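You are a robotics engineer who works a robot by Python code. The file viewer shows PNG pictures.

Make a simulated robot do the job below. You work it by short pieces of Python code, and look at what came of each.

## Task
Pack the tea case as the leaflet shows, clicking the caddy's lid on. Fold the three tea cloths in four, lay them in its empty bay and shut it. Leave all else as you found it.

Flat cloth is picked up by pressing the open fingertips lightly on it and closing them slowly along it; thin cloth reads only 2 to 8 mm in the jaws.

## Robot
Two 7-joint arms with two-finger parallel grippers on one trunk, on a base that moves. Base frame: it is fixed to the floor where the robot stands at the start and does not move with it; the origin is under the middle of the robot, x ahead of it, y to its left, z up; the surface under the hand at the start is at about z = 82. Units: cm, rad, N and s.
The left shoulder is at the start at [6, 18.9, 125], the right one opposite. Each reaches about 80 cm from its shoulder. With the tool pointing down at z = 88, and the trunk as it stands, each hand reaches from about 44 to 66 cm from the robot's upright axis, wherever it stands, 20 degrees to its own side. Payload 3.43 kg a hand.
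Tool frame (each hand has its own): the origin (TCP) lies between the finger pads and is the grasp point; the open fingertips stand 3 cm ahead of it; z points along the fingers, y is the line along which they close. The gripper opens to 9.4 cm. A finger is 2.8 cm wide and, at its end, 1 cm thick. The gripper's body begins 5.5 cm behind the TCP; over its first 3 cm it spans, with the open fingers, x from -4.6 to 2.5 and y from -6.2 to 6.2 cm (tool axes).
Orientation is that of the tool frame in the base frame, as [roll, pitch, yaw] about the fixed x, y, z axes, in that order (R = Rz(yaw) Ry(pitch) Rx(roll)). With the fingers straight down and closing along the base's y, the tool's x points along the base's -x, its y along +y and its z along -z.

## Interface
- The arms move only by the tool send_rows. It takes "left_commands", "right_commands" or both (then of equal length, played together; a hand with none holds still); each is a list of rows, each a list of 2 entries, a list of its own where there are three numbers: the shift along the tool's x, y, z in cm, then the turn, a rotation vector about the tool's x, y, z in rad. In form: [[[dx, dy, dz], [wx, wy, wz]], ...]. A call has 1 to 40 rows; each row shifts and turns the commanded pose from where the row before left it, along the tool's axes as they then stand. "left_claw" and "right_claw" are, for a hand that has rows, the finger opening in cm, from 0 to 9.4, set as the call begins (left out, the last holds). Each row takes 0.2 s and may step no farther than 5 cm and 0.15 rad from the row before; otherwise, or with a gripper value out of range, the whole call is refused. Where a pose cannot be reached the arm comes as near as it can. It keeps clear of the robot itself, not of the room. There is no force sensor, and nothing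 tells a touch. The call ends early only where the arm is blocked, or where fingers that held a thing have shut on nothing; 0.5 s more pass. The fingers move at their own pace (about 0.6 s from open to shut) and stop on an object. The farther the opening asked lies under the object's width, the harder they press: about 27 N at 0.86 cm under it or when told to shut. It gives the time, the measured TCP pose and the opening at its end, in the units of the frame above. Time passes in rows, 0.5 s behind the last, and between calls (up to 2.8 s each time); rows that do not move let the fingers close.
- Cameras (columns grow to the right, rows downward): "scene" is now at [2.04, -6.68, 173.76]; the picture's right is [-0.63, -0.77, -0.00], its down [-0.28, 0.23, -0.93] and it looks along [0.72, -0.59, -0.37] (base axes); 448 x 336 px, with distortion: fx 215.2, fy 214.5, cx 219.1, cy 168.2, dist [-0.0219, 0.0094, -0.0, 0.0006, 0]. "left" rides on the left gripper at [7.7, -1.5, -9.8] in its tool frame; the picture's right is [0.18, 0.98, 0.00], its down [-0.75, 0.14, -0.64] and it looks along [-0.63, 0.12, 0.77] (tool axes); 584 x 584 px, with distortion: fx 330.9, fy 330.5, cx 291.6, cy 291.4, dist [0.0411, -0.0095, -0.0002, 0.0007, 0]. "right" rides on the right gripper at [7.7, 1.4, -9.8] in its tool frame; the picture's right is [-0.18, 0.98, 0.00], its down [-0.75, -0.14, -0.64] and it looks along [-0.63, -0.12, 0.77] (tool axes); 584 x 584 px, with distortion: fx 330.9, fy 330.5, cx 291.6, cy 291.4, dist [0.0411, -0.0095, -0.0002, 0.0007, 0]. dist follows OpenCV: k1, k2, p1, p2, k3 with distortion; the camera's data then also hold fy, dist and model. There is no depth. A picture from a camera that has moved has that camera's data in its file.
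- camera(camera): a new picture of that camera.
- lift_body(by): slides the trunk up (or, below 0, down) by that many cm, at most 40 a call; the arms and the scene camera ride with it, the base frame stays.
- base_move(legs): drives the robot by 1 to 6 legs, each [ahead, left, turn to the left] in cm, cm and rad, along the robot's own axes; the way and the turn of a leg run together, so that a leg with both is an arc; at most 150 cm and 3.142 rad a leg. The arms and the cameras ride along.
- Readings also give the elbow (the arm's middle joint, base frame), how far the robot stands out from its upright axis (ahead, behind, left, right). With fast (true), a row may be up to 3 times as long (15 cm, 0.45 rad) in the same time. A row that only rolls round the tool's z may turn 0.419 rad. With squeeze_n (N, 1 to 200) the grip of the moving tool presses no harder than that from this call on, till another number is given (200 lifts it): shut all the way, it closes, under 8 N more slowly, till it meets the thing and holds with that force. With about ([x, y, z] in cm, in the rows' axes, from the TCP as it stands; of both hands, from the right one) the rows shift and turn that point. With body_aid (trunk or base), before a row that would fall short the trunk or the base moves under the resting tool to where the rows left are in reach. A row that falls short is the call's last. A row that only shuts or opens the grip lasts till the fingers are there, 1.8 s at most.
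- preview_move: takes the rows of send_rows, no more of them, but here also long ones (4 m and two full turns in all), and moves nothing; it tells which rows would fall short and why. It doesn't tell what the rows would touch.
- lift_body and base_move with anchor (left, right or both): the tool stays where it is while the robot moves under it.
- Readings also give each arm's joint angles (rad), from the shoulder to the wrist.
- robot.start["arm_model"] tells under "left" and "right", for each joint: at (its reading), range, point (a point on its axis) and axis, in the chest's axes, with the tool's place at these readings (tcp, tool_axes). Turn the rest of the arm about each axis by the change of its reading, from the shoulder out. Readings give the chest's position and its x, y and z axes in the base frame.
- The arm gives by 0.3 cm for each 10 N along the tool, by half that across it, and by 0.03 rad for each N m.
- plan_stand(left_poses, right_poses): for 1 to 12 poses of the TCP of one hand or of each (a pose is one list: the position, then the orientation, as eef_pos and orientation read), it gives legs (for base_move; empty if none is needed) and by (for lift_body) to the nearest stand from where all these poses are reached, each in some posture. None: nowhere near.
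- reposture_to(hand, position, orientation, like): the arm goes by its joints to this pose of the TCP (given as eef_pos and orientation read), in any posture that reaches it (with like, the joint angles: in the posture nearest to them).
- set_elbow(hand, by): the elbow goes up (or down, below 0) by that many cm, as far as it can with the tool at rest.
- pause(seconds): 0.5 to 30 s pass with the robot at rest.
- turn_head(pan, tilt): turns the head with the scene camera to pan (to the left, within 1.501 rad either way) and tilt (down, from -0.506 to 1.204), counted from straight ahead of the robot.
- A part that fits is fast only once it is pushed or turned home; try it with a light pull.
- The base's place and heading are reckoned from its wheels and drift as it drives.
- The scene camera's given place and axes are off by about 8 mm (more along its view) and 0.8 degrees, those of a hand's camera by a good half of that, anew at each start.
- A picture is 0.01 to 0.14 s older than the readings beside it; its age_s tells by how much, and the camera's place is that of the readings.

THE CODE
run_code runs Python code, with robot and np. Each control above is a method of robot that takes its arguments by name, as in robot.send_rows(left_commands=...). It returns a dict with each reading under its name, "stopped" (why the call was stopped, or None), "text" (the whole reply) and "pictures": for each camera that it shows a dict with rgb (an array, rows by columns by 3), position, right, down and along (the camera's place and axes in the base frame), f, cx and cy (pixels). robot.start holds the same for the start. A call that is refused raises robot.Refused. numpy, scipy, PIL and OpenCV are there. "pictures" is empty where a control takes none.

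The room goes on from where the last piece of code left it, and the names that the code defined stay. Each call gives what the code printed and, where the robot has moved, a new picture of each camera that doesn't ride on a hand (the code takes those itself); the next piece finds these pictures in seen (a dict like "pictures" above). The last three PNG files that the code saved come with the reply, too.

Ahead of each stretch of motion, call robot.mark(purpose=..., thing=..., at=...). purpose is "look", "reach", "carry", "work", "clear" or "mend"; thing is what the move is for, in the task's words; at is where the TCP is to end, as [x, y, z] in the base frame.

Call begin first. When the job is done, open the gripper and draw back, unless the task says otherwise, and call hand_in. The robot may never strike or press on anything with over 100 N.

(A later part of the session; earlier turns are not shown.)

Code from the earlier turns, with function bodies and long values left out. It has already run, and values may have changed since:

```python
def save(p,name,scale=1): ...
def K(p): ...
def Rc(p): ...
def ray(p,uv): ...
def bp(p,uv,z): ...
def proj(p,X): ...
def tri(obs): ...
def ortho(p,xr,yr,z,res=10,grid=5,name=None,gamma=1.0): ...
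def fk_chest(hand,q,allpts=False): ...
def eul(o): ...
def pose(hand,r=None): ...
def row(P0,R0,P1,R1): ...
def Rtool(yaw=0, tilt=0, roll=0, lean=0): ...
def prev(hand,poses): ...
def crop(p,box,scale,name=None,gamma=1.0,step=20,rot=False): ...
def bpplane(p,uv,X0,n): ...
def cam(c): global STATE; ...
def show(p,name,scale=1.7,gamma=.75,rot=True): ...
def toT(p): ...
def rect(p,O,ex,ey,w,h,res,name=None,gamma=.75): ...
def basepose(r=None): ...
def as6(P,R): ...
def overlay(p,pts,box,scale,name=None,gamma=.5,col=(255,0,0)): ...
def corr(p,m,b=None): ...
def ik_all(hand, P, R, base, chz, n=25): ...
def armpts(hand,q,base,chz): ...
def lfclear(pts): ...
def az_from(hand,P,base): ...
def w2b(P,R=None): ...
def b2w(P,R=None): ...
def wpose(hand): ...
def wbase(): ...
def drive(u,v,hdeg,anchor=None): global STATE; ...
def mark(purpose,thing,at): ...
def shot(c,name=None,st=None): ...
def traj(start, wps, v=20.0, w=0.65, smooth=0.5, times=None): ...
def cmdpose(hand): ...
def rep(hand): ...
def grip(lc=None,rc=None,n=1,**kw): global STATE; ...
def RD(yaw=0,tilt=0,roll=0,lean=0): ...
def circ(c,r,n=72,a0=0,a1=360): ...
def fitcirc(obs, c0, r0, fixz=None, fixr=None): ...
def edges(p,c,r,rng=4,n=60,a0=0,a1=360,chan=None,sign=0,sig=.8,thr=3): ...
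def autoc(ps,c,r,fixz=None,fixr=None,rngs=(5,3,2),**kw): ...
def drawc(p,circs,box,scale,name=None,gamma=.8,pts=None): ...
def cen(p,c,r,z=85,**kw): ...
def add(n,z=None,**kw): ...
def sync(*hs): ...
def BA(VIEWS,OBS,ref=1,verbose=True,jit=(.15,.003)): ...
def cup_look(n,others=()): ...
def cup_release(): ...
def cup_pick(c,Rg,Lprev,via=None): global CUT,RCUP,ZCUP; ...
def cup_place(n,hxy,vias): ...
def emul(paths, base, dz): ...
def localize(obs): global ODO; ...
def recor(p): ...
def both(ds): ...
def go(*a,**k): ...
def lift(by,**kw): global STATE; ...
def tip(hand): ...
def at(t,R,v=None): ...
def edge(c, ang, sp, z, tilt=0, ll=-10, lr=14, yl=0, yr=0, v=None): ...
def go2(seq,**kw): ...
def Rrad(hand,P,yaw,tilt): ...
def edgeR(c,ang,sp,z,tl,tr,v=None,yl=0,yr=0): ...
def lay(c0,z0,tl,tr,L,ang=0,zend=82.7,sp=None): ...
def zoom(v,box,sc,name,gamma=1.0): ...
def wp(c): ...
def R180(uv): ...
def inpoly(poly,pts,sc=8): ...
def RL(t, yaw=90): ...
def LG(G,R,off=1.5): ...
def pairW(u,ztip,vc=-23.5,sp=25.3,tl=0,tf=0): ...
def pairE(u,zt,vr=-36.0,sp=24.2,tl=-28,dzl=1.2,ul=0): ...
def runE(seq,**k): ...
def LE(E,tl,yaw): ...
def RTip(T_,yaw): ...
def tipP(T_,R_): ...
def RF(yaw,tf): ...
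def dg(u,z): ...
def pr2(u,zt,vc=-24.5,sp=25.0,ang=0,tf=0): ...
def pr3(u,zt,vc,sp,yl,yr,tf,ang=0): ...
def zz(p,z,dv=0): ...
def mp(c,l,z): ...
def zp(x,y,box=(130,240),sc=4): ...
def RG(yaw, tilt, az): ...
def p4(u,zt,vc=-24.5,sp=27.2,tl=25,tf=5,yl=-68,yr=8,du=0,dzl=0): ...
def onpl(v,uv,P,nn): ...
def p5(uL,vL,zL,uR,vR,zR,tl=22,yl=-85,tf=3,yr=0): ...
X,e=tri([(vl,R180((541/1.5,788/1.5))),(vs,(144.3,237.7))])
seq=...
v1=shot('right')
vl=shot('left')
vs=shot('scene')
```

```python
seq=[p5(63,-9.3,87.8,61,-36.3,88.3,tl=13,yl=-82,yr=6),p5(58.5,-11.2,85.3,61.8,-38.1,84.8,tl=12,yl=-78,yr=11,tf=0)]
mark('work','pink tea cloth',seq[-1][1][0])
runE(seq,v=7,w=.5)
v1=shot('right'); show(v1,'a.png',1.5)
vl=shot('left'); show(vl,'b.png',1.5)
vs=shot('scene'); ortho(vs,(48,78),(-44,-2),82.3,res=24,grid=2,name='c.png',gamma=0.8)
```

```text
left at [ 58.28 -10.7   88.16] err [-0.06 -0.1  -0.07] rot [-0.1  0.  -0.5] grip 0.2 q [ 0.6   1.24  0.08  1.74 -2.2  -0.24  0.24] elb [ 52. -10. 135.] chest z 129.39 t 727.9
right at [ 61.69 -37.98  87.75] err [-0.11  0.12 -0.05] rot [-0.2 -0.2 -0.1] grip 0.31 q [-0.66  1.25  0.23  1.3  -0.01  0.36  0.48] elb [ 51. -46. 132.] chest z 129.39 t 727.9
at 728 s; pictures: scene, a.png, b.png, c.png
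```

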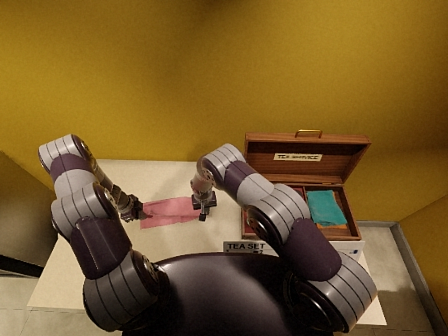

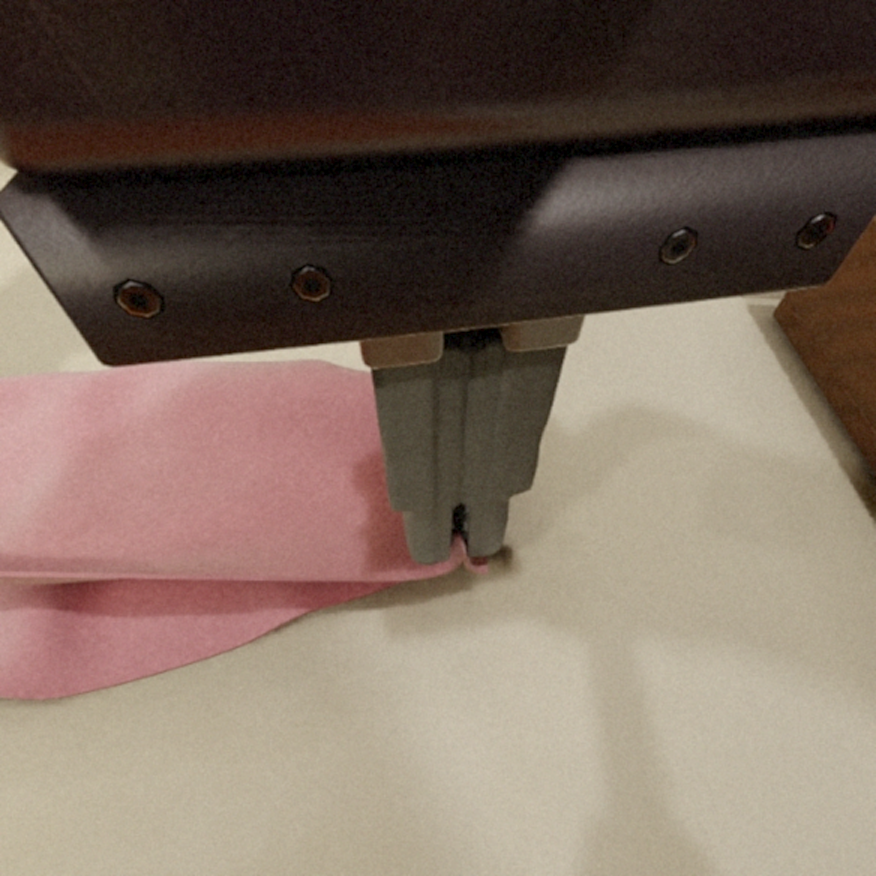

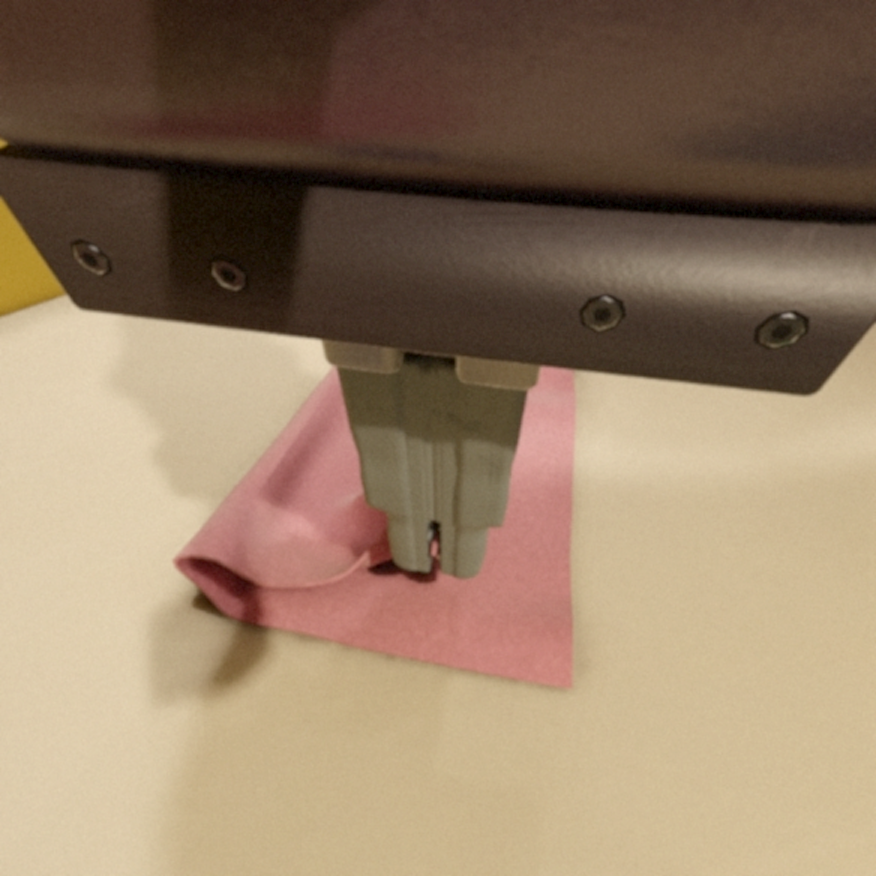

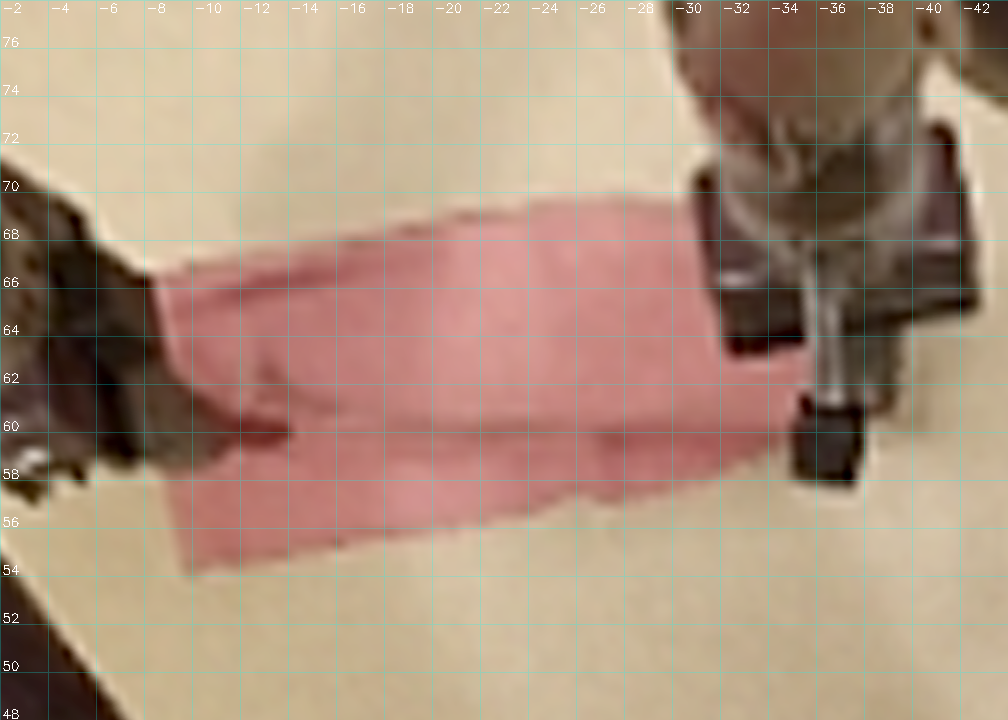

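```python
print([np.round(bp(vl,R180((176/1.5,562/1.5)),z),1) for z in (83,84,85)],np.round(bp(vl,R180((571/1.5,686/1.5)),82.3),1))
seq=[p5(56.3,-11.8,83.6,61.7,-38.5,83.2,tl=12,yl=-78,yr=11,tf=0)]
mark('work','pink tea cloth',seq[-1][1][0])
runE(seq,v=4,w=.5)
v1=shot('right'); show(v1,'a.png',1.5)
vl=shot('left'); show(vl,'b.png',1.5)
vs=shot('scene'); ortho(vs,(48,78),(-44,-2),82.3,res=24,grid=2,name='c.png',gamma=0.8)
```

```text
[array([66.5, -8.6, 83. ]), array([65.6, -8.1, 84. ]), array([64.8, -7.6, 85. ])] [ 54.  -10.   82.3]
left at [ 56.03 -11.3   86.56] err [-0.1  -0.1   0.03] rot [-0.1  0.  -0.5] grip 0.2 q [ 0.62  1.2   0.25  1.69 -1.96 -0.21 -0.04] elb [ 52.  -9. 134.] chest z 129.39 t 729.7
right at [ 61.56 -38.29  86.16] err [-0.14  0.21 -0.04] rot [-0.2 -0.2 -0.1] grip 0.31 q [-0.66  1.29  0.24  1.27 -0.01  0.34  0.48] elb [ 51. -46. 131.] chest z 129.39 t 729.7
at 730 s; pictures: scene, a.png, b.png, c.png
```

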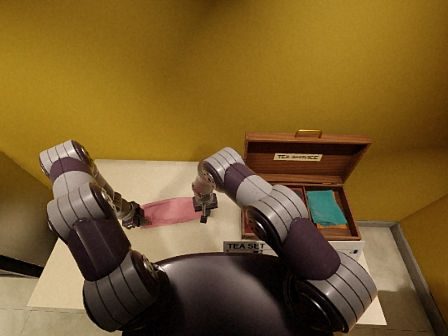

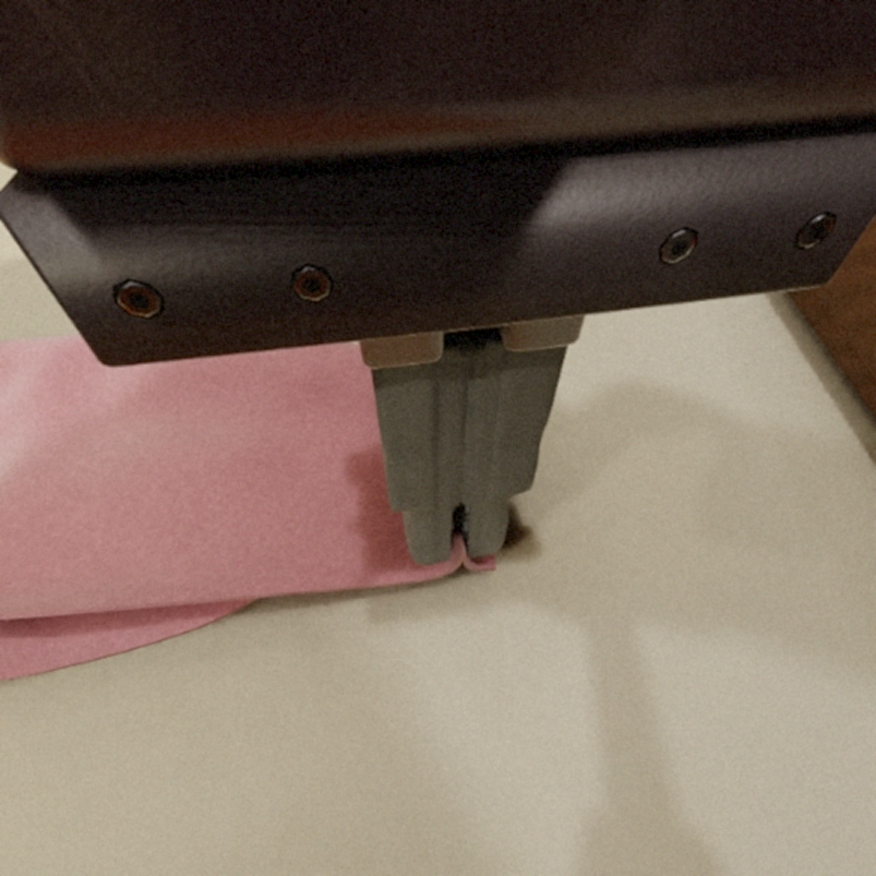

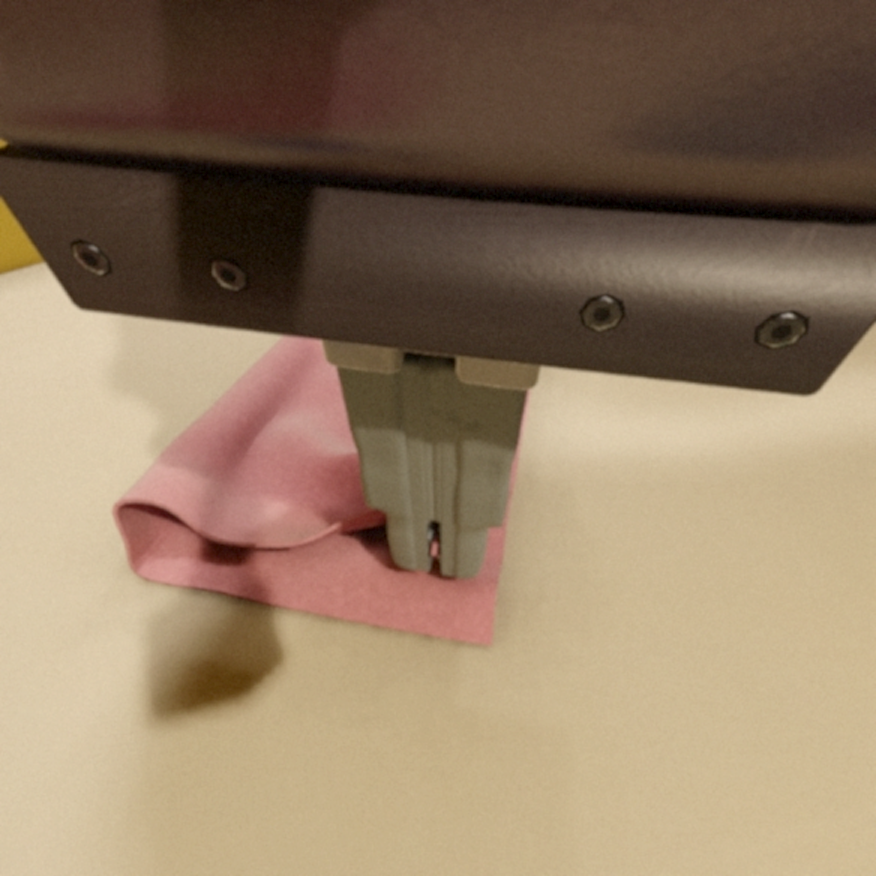

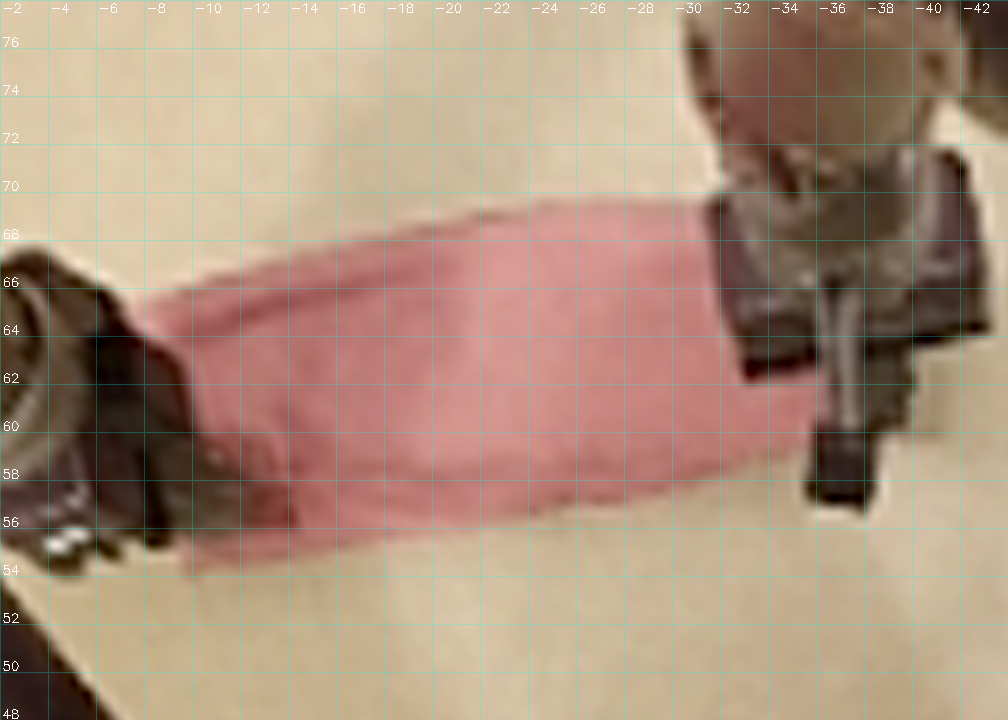

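```python
RLf=RG(-78,12,-75)
mark('clear','pink tea cloth',(61.5,-35,94))
go(left=[tipP((55.1,-11.8,83.5),RLf)+(3,),tipP((53.6,-11.0,84.6),RLf)+(5,),tipP((52.5,-8,88),RLf)+(10,),tipP((52,-2,94),RG(-72,8,-72))+(14,)],right=[tipP((61.8,-39.3,83.1),RD(11))+(3,),tipP((61.8,-39.6,85),RD(11))+(5,),tipP((61.8,-39,88),RD(11))+(10,),tipP((61.5,-35,91),RD(11))+(14,)],lc=2.6,rc=3.0,pre=1)
vl=shot('left'); show(vl,'a.png',1.5)
v1=shot('right'); show(v1,'c.png',1.5)
vs=shot('scene'); ortho(vs,(48,78),(-44,-2),82.3,res=24,grid=2,name='b.png',gamma=0.8)
```

```text
left at [51.89 -1.68 96.97] err [ 0.02 -0.08 -0.  ] rot [ 0.1  0.4 -0.4] grip 2.6 q [ 0.86  1.05 -0.07  1.98 -2.72 -0.28  0.61] elb [ 45.  -6. 143.] chest z 129.38 t 732.9
right at [ 61.41 -34.79  93.98] err [-0.09  0.21 -0.02] rot [-0.3 -0.2 -0.1] grip 3.01 q [-0.72  1.11  0.21  1.35 -0.01  0.47  0.54] elb [ 50. -45. 137.] chest z 129.38 t 732.9
at 733 s; pictures: scene, a.png, c.png, b.png
```

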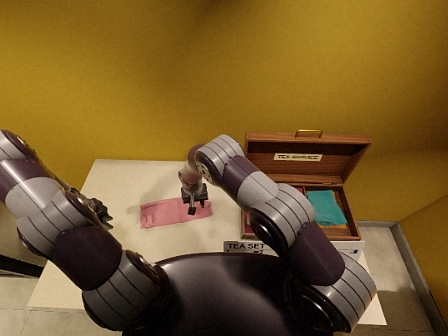

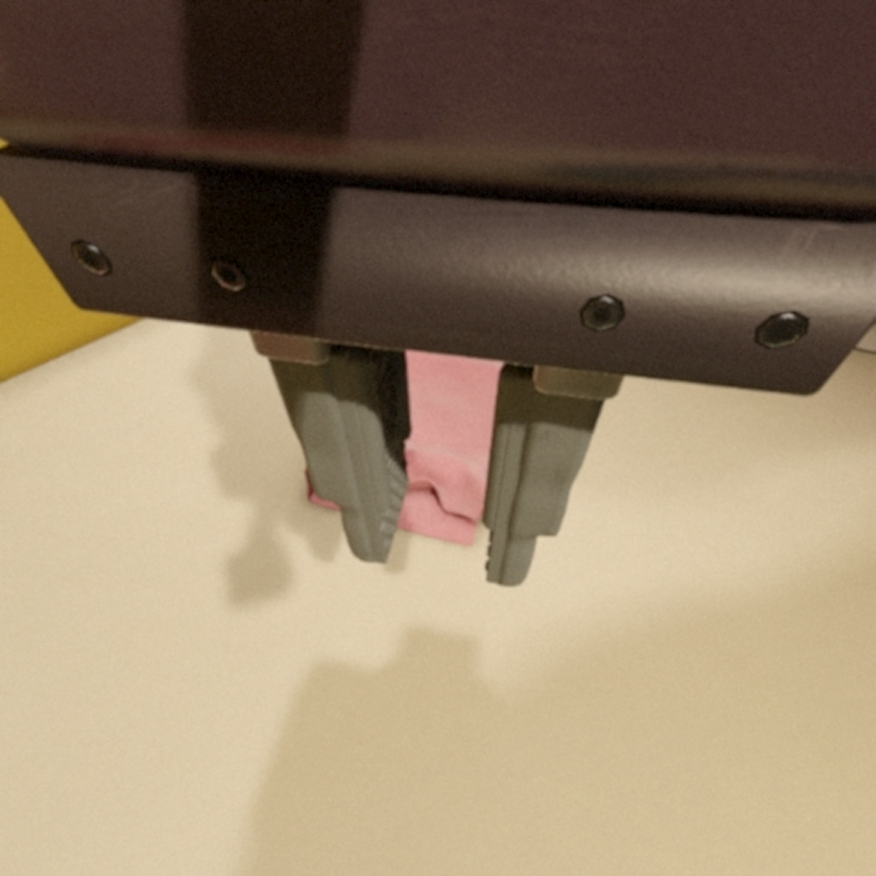

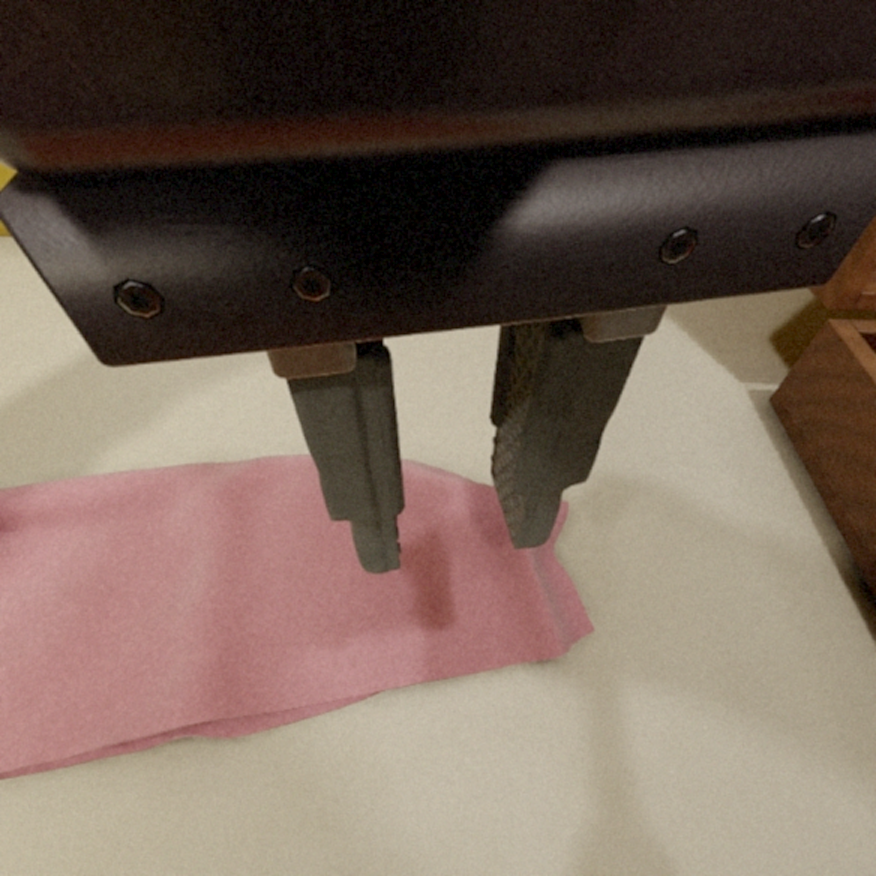

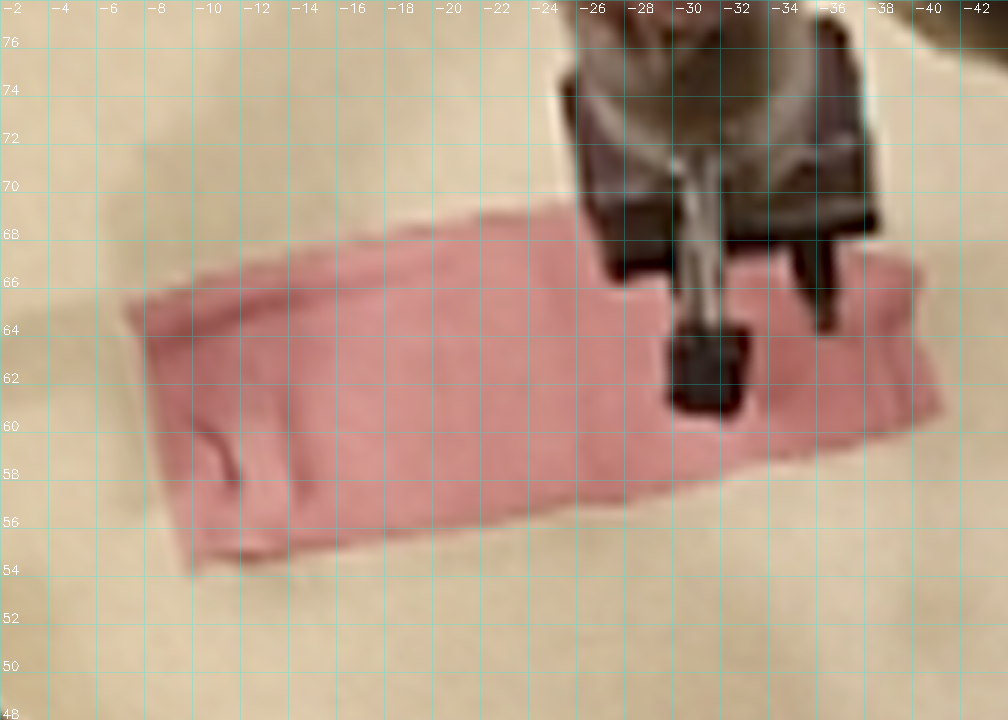

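```python
zoom(v1,(250,280,420,460),6,'a.png',0.8)
ortho(v1,(54,76),(-46,-18),82.6,res=36,grid=2,name='c.png',gamma=0.9)
```

```text
at 733 s; pictures: a.png, c.png
```

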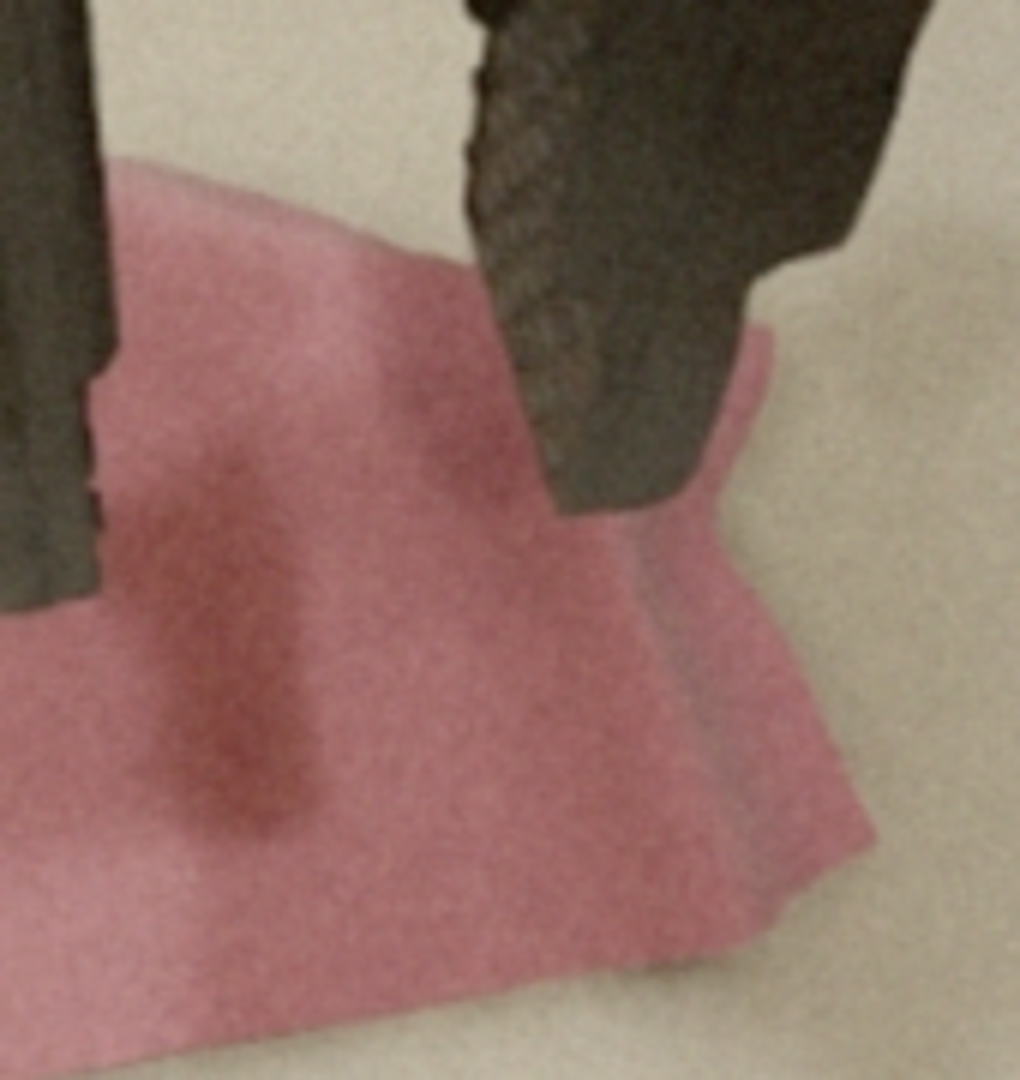

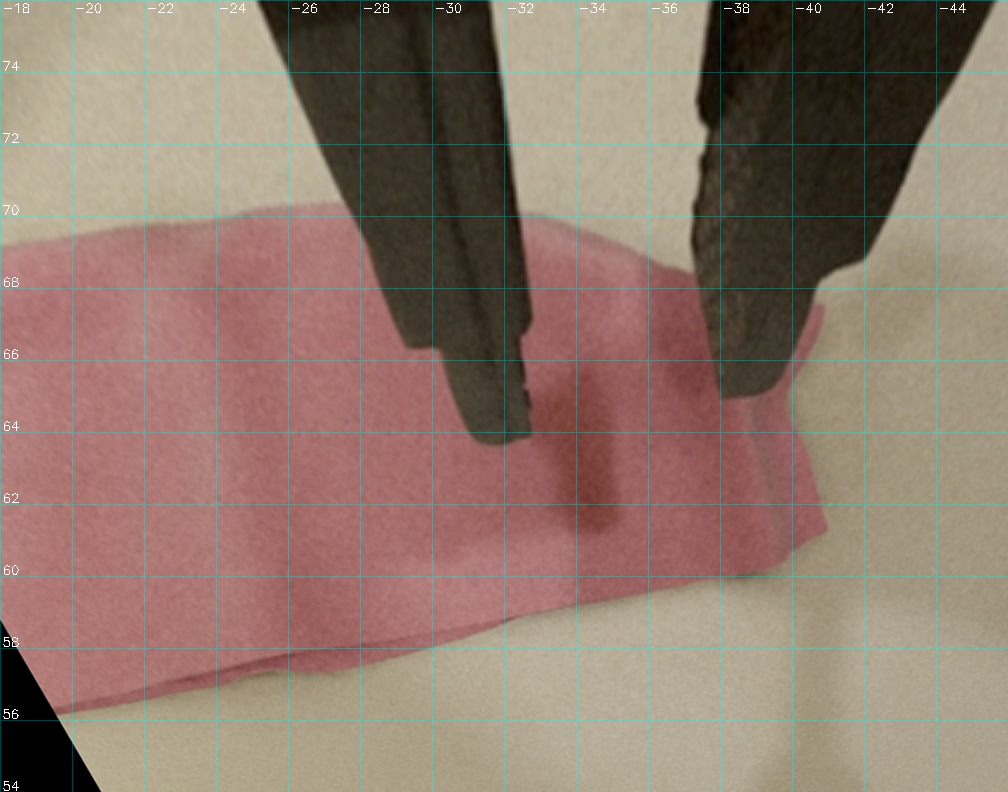

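```python
mark('mend','pink tea cloth',(61.35,-39.0,85.1))
go(right=[((61.35,-38.6,89),RD(11),10),((61.35,-39.0,86.8),RD(11),7),((61.35,-39.0,85.1),RD(11),4)],rc=3.2)
v0=shot('right'); zoom(v0,(180,260,440,480),4,'b.png',0.8)
grip(rc=0,squeeze_n=7.5)
v1=shot('right'); zoom(v1,(180,260,440,480),4,'a.png',0.8)
```

```text
right at [ 61.23 -38.86  85.33] err [-0.12  0.14  0.23] rot [ 0.3 -0.1 -0. ] grip 3.21 q [-0.65  1.3   0.26  1.26  0.01  0.32  0.44] elb [ 52. -46. 130.] chest z 129.41 t 735.5
right at [ 61.3  -38.71  85.34] err [-0.05  0.29  0.24] rot [ 0.2 -0.1 -0.3] grip 0.92 q [-0.65  1.3   0.26  1.25  0.01  0.32  0.45] elb [ 52. -46. 130.] chest z 129.41 t 737.8
at 738 s; pictures: scene, b.png, a.png
```

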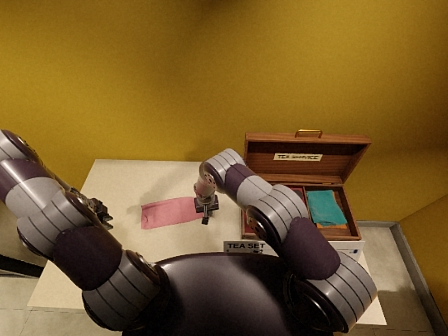

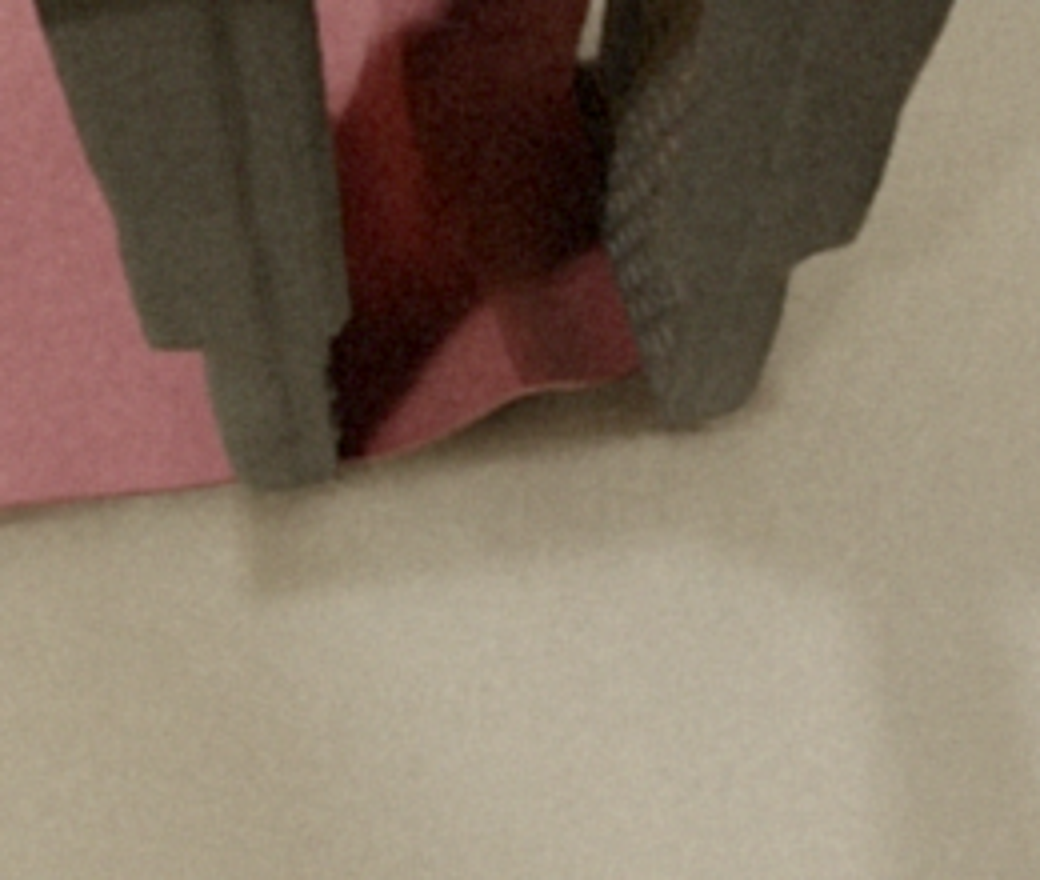

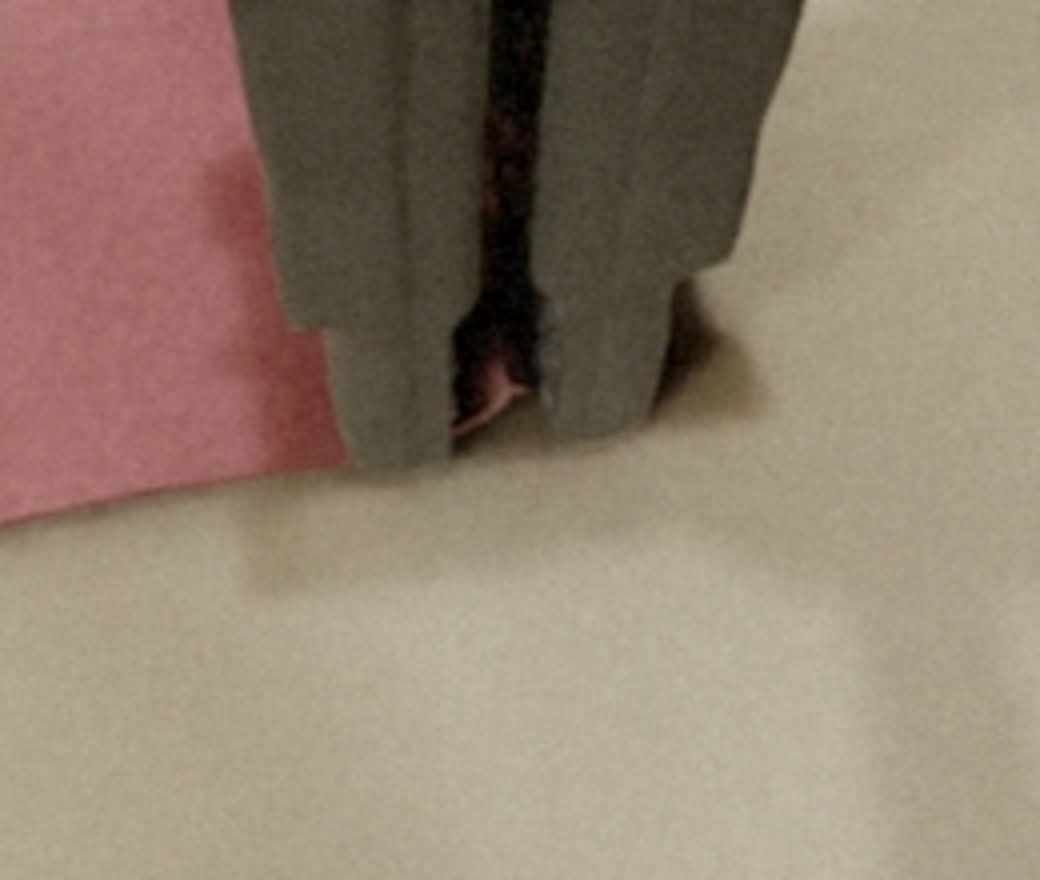

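```python
mark('mend','pink tea cloth',(66.5,-35,97))
go(right=[((61.35,-39.0,85.45),RD(11),2)],rc=0,hold=3,squeeze_n=40)
go(right=[((61.6,-38.6,88),RD(11),6),((63.5,-36.8,93),RD(11),9),((66.5,-35,97),RD(11),9)])
v1=shot('right'); show(v1,'a.png',1.5)
vs=shot('scene'); crop(vs,(130,170,230,240),10,'b.png',0.8)
vl=shot('left'); show(vl,'c.png',1.5)
```

```text
right at [ 61.25 -38.88  85.43] err [-0.1   0.12 -0.02] rot [ 0.1 -0.1 -0.2] grip 0.48 q [-0.65  1.29  0.26  1.26  0.    0.32  0.46] elb [ 52. -46. 131.] chest z 129.39 t 739.2
right at [ 66.42 -34.87  97.01] err [-0.08  0.13  0.01] rot [ 0.1 -0.1 -0.2] grip 0.48 q [-0.65  1.14  0.14  1.22  0.    0.64  0.46] elb [ 51. -47. 137.] chest z 129.4 t 741.8
at 742 s; pictures: scene, a.png, b.png, c.png
```

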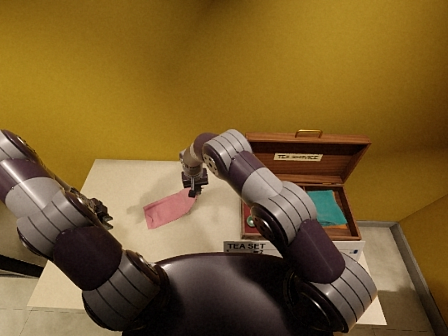

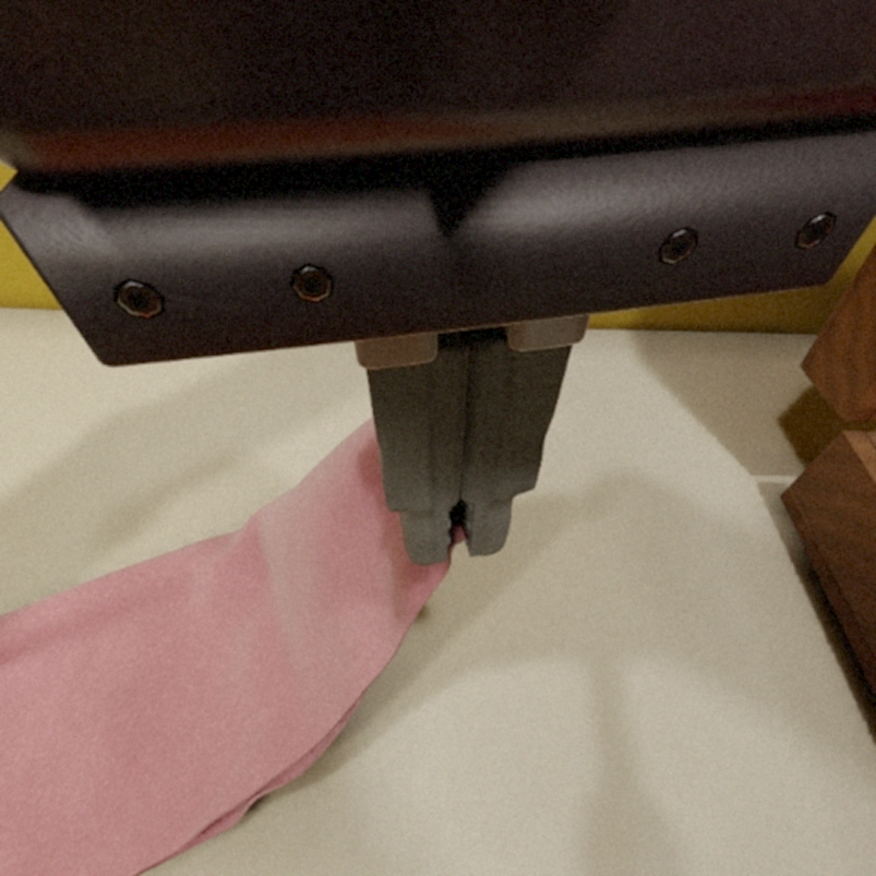

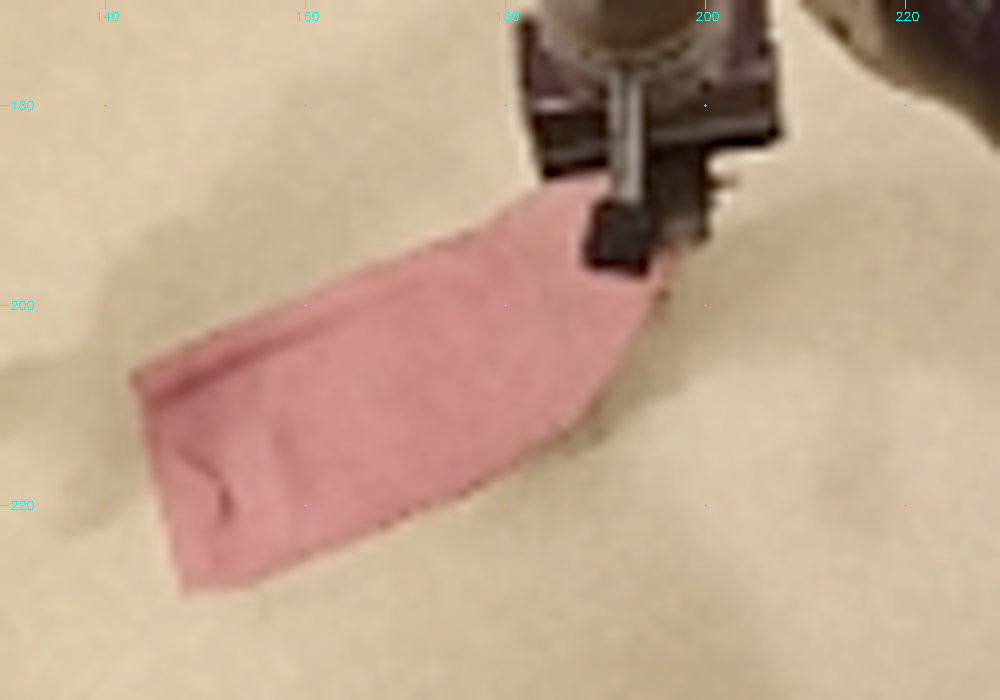

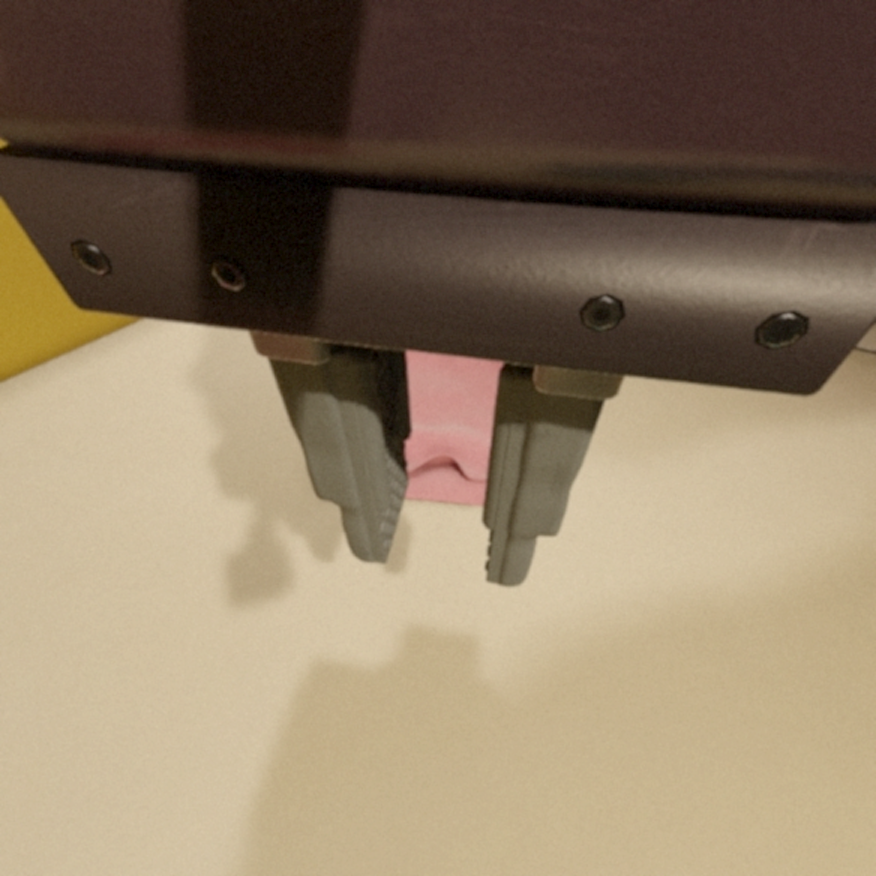

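```python
crop(vs,(170,170,215,215),20,'b.png',0.55,step=5)
zoom(v1,(150,250,380,480),4,'a.png',0.7)
for p in [(372,420),(300,485),(245,527),(0,615)]: print([np.round(bp(v1,R180((p[0]/1.5,p[1]/1.5)),z),1) for z in (82.5,86,89,92)])
for s in [(202.5,187.5),(184,188),(177,193)]: print(s,[np.round(bp(vs,s,z),1) for z in (82.5,86,89,92)])
```

```text
[array([ 80.7, -30.1,  82.5]), array([ 77.5, -30.7,  86. ]), array([ 74.8, -31.3,  89. ]), array([ 72.1, -31.9,  92. ])]
[array([ 75.5, -26.3,  82.5]), array([ 73.1, -27.5,  86. ]), array([ 71.1, -28.6,  89. ]), array([ 69. , -29.6,  92. ])]
[array([ 72.7, -23.8,  82.5]), array([ 70.7, -25.4,  86. ]), array([ 69. , -26.8,  89. ]), array([ 67.3, -28.1,  92. ])]
[array([ 68. , -13.4,  82.5]), array([ 66.7, -16.5,  86. ]), array([ 65.6, -19.1,  89. ]), array([ 64.5, -21.8,  92. ])]
(202.5, 187.5) [array([ 74.5, -36. ,  82.5]), array([ 72.5, -36.4,  86. ]), array([ 70.7, -36.7,  89. ]), array([ 69., -37.,  92.])]
(184, 188) [array([ 74.2, -27.1,  82.5]), array([ 72.2, -27.8,  86. ]), array([ 70.5, -28.4,  89. ]), array([ 68.8, -29. ,  92. ])]
(177, 193) [array([ 71.5, -24. ,  82.5]), array([ 69.6, -24.8,  86. ]), array([ 68. , -25.5,  89. ]), array([ 66.4, -26.2,  92. ])]
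at 742 s; pictures: b.png, a.png
```

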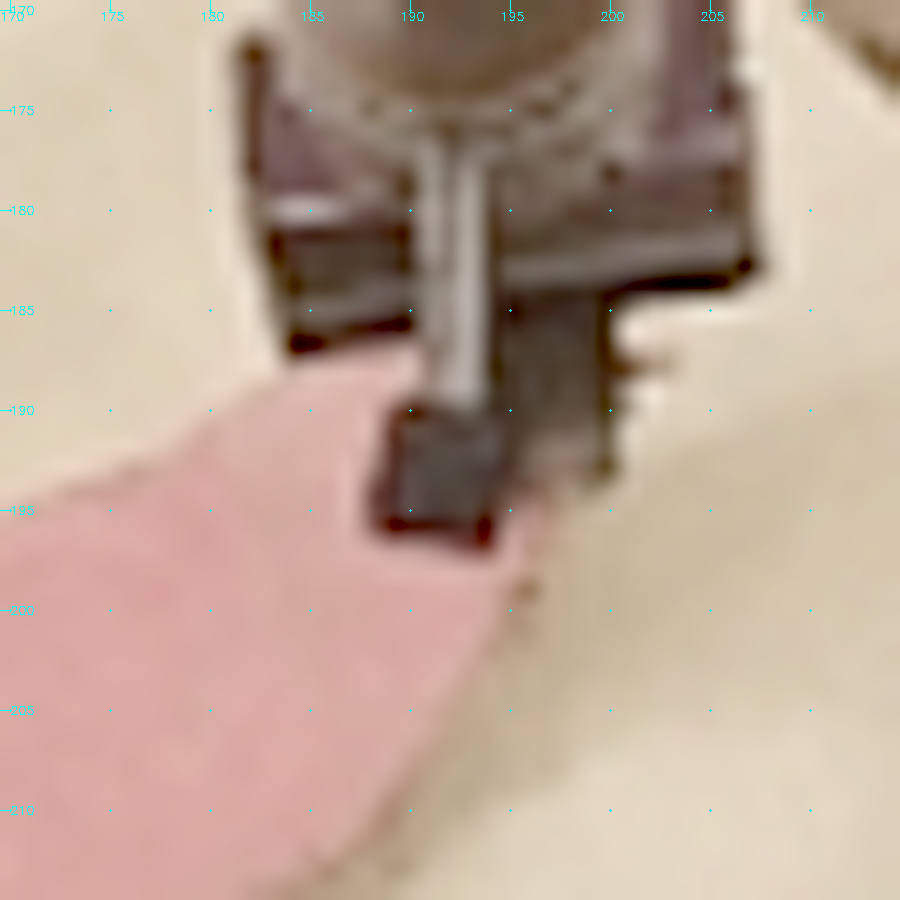

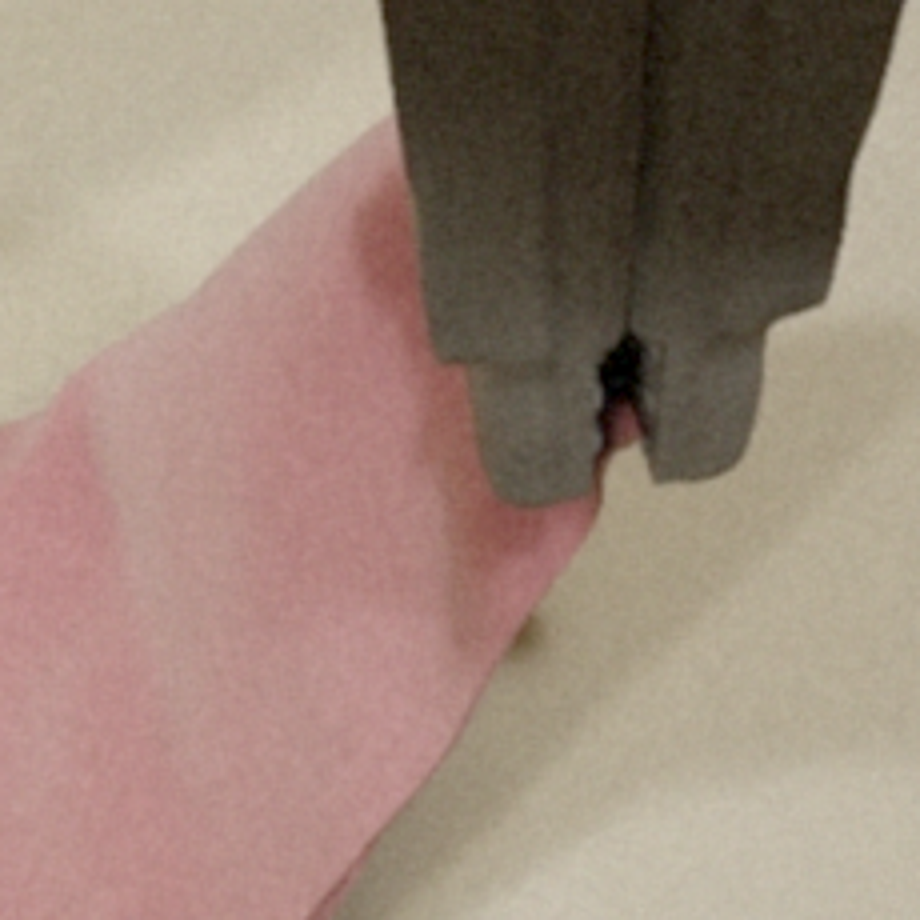

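```python
seq=[tipP((66.5,-36.3,91.3),RF(10,8)),tipP((62.5,-38.8,88.3),RF(8,10)),tipP((58.3,-41.3,86),RF(5,6))]
mark('mend','pink tea cloth',seq[-1][0])
go(right=seq,v=7)
v1=shot('right'); show(v1,'a.png',1.5)
vs=shot('scene'); ortho(vs,(48,78),(-48,-6),82.3,res=24,grid=2,name='b.png',gamma=0.8)
```

```text
right at [ 57.86 -41.13  88.97] err [-0.13  0.17 -0.01] rot [-0.1 -0.   0.1] grip 0.46 q [-0.69  0.97  0.57  1.42 -0.6   0.12  1.2 ] elb [ 49. -47. 135.] chest z 129.4 t 744.6
at 745 s; pictures: scene, a.png, b.png
```

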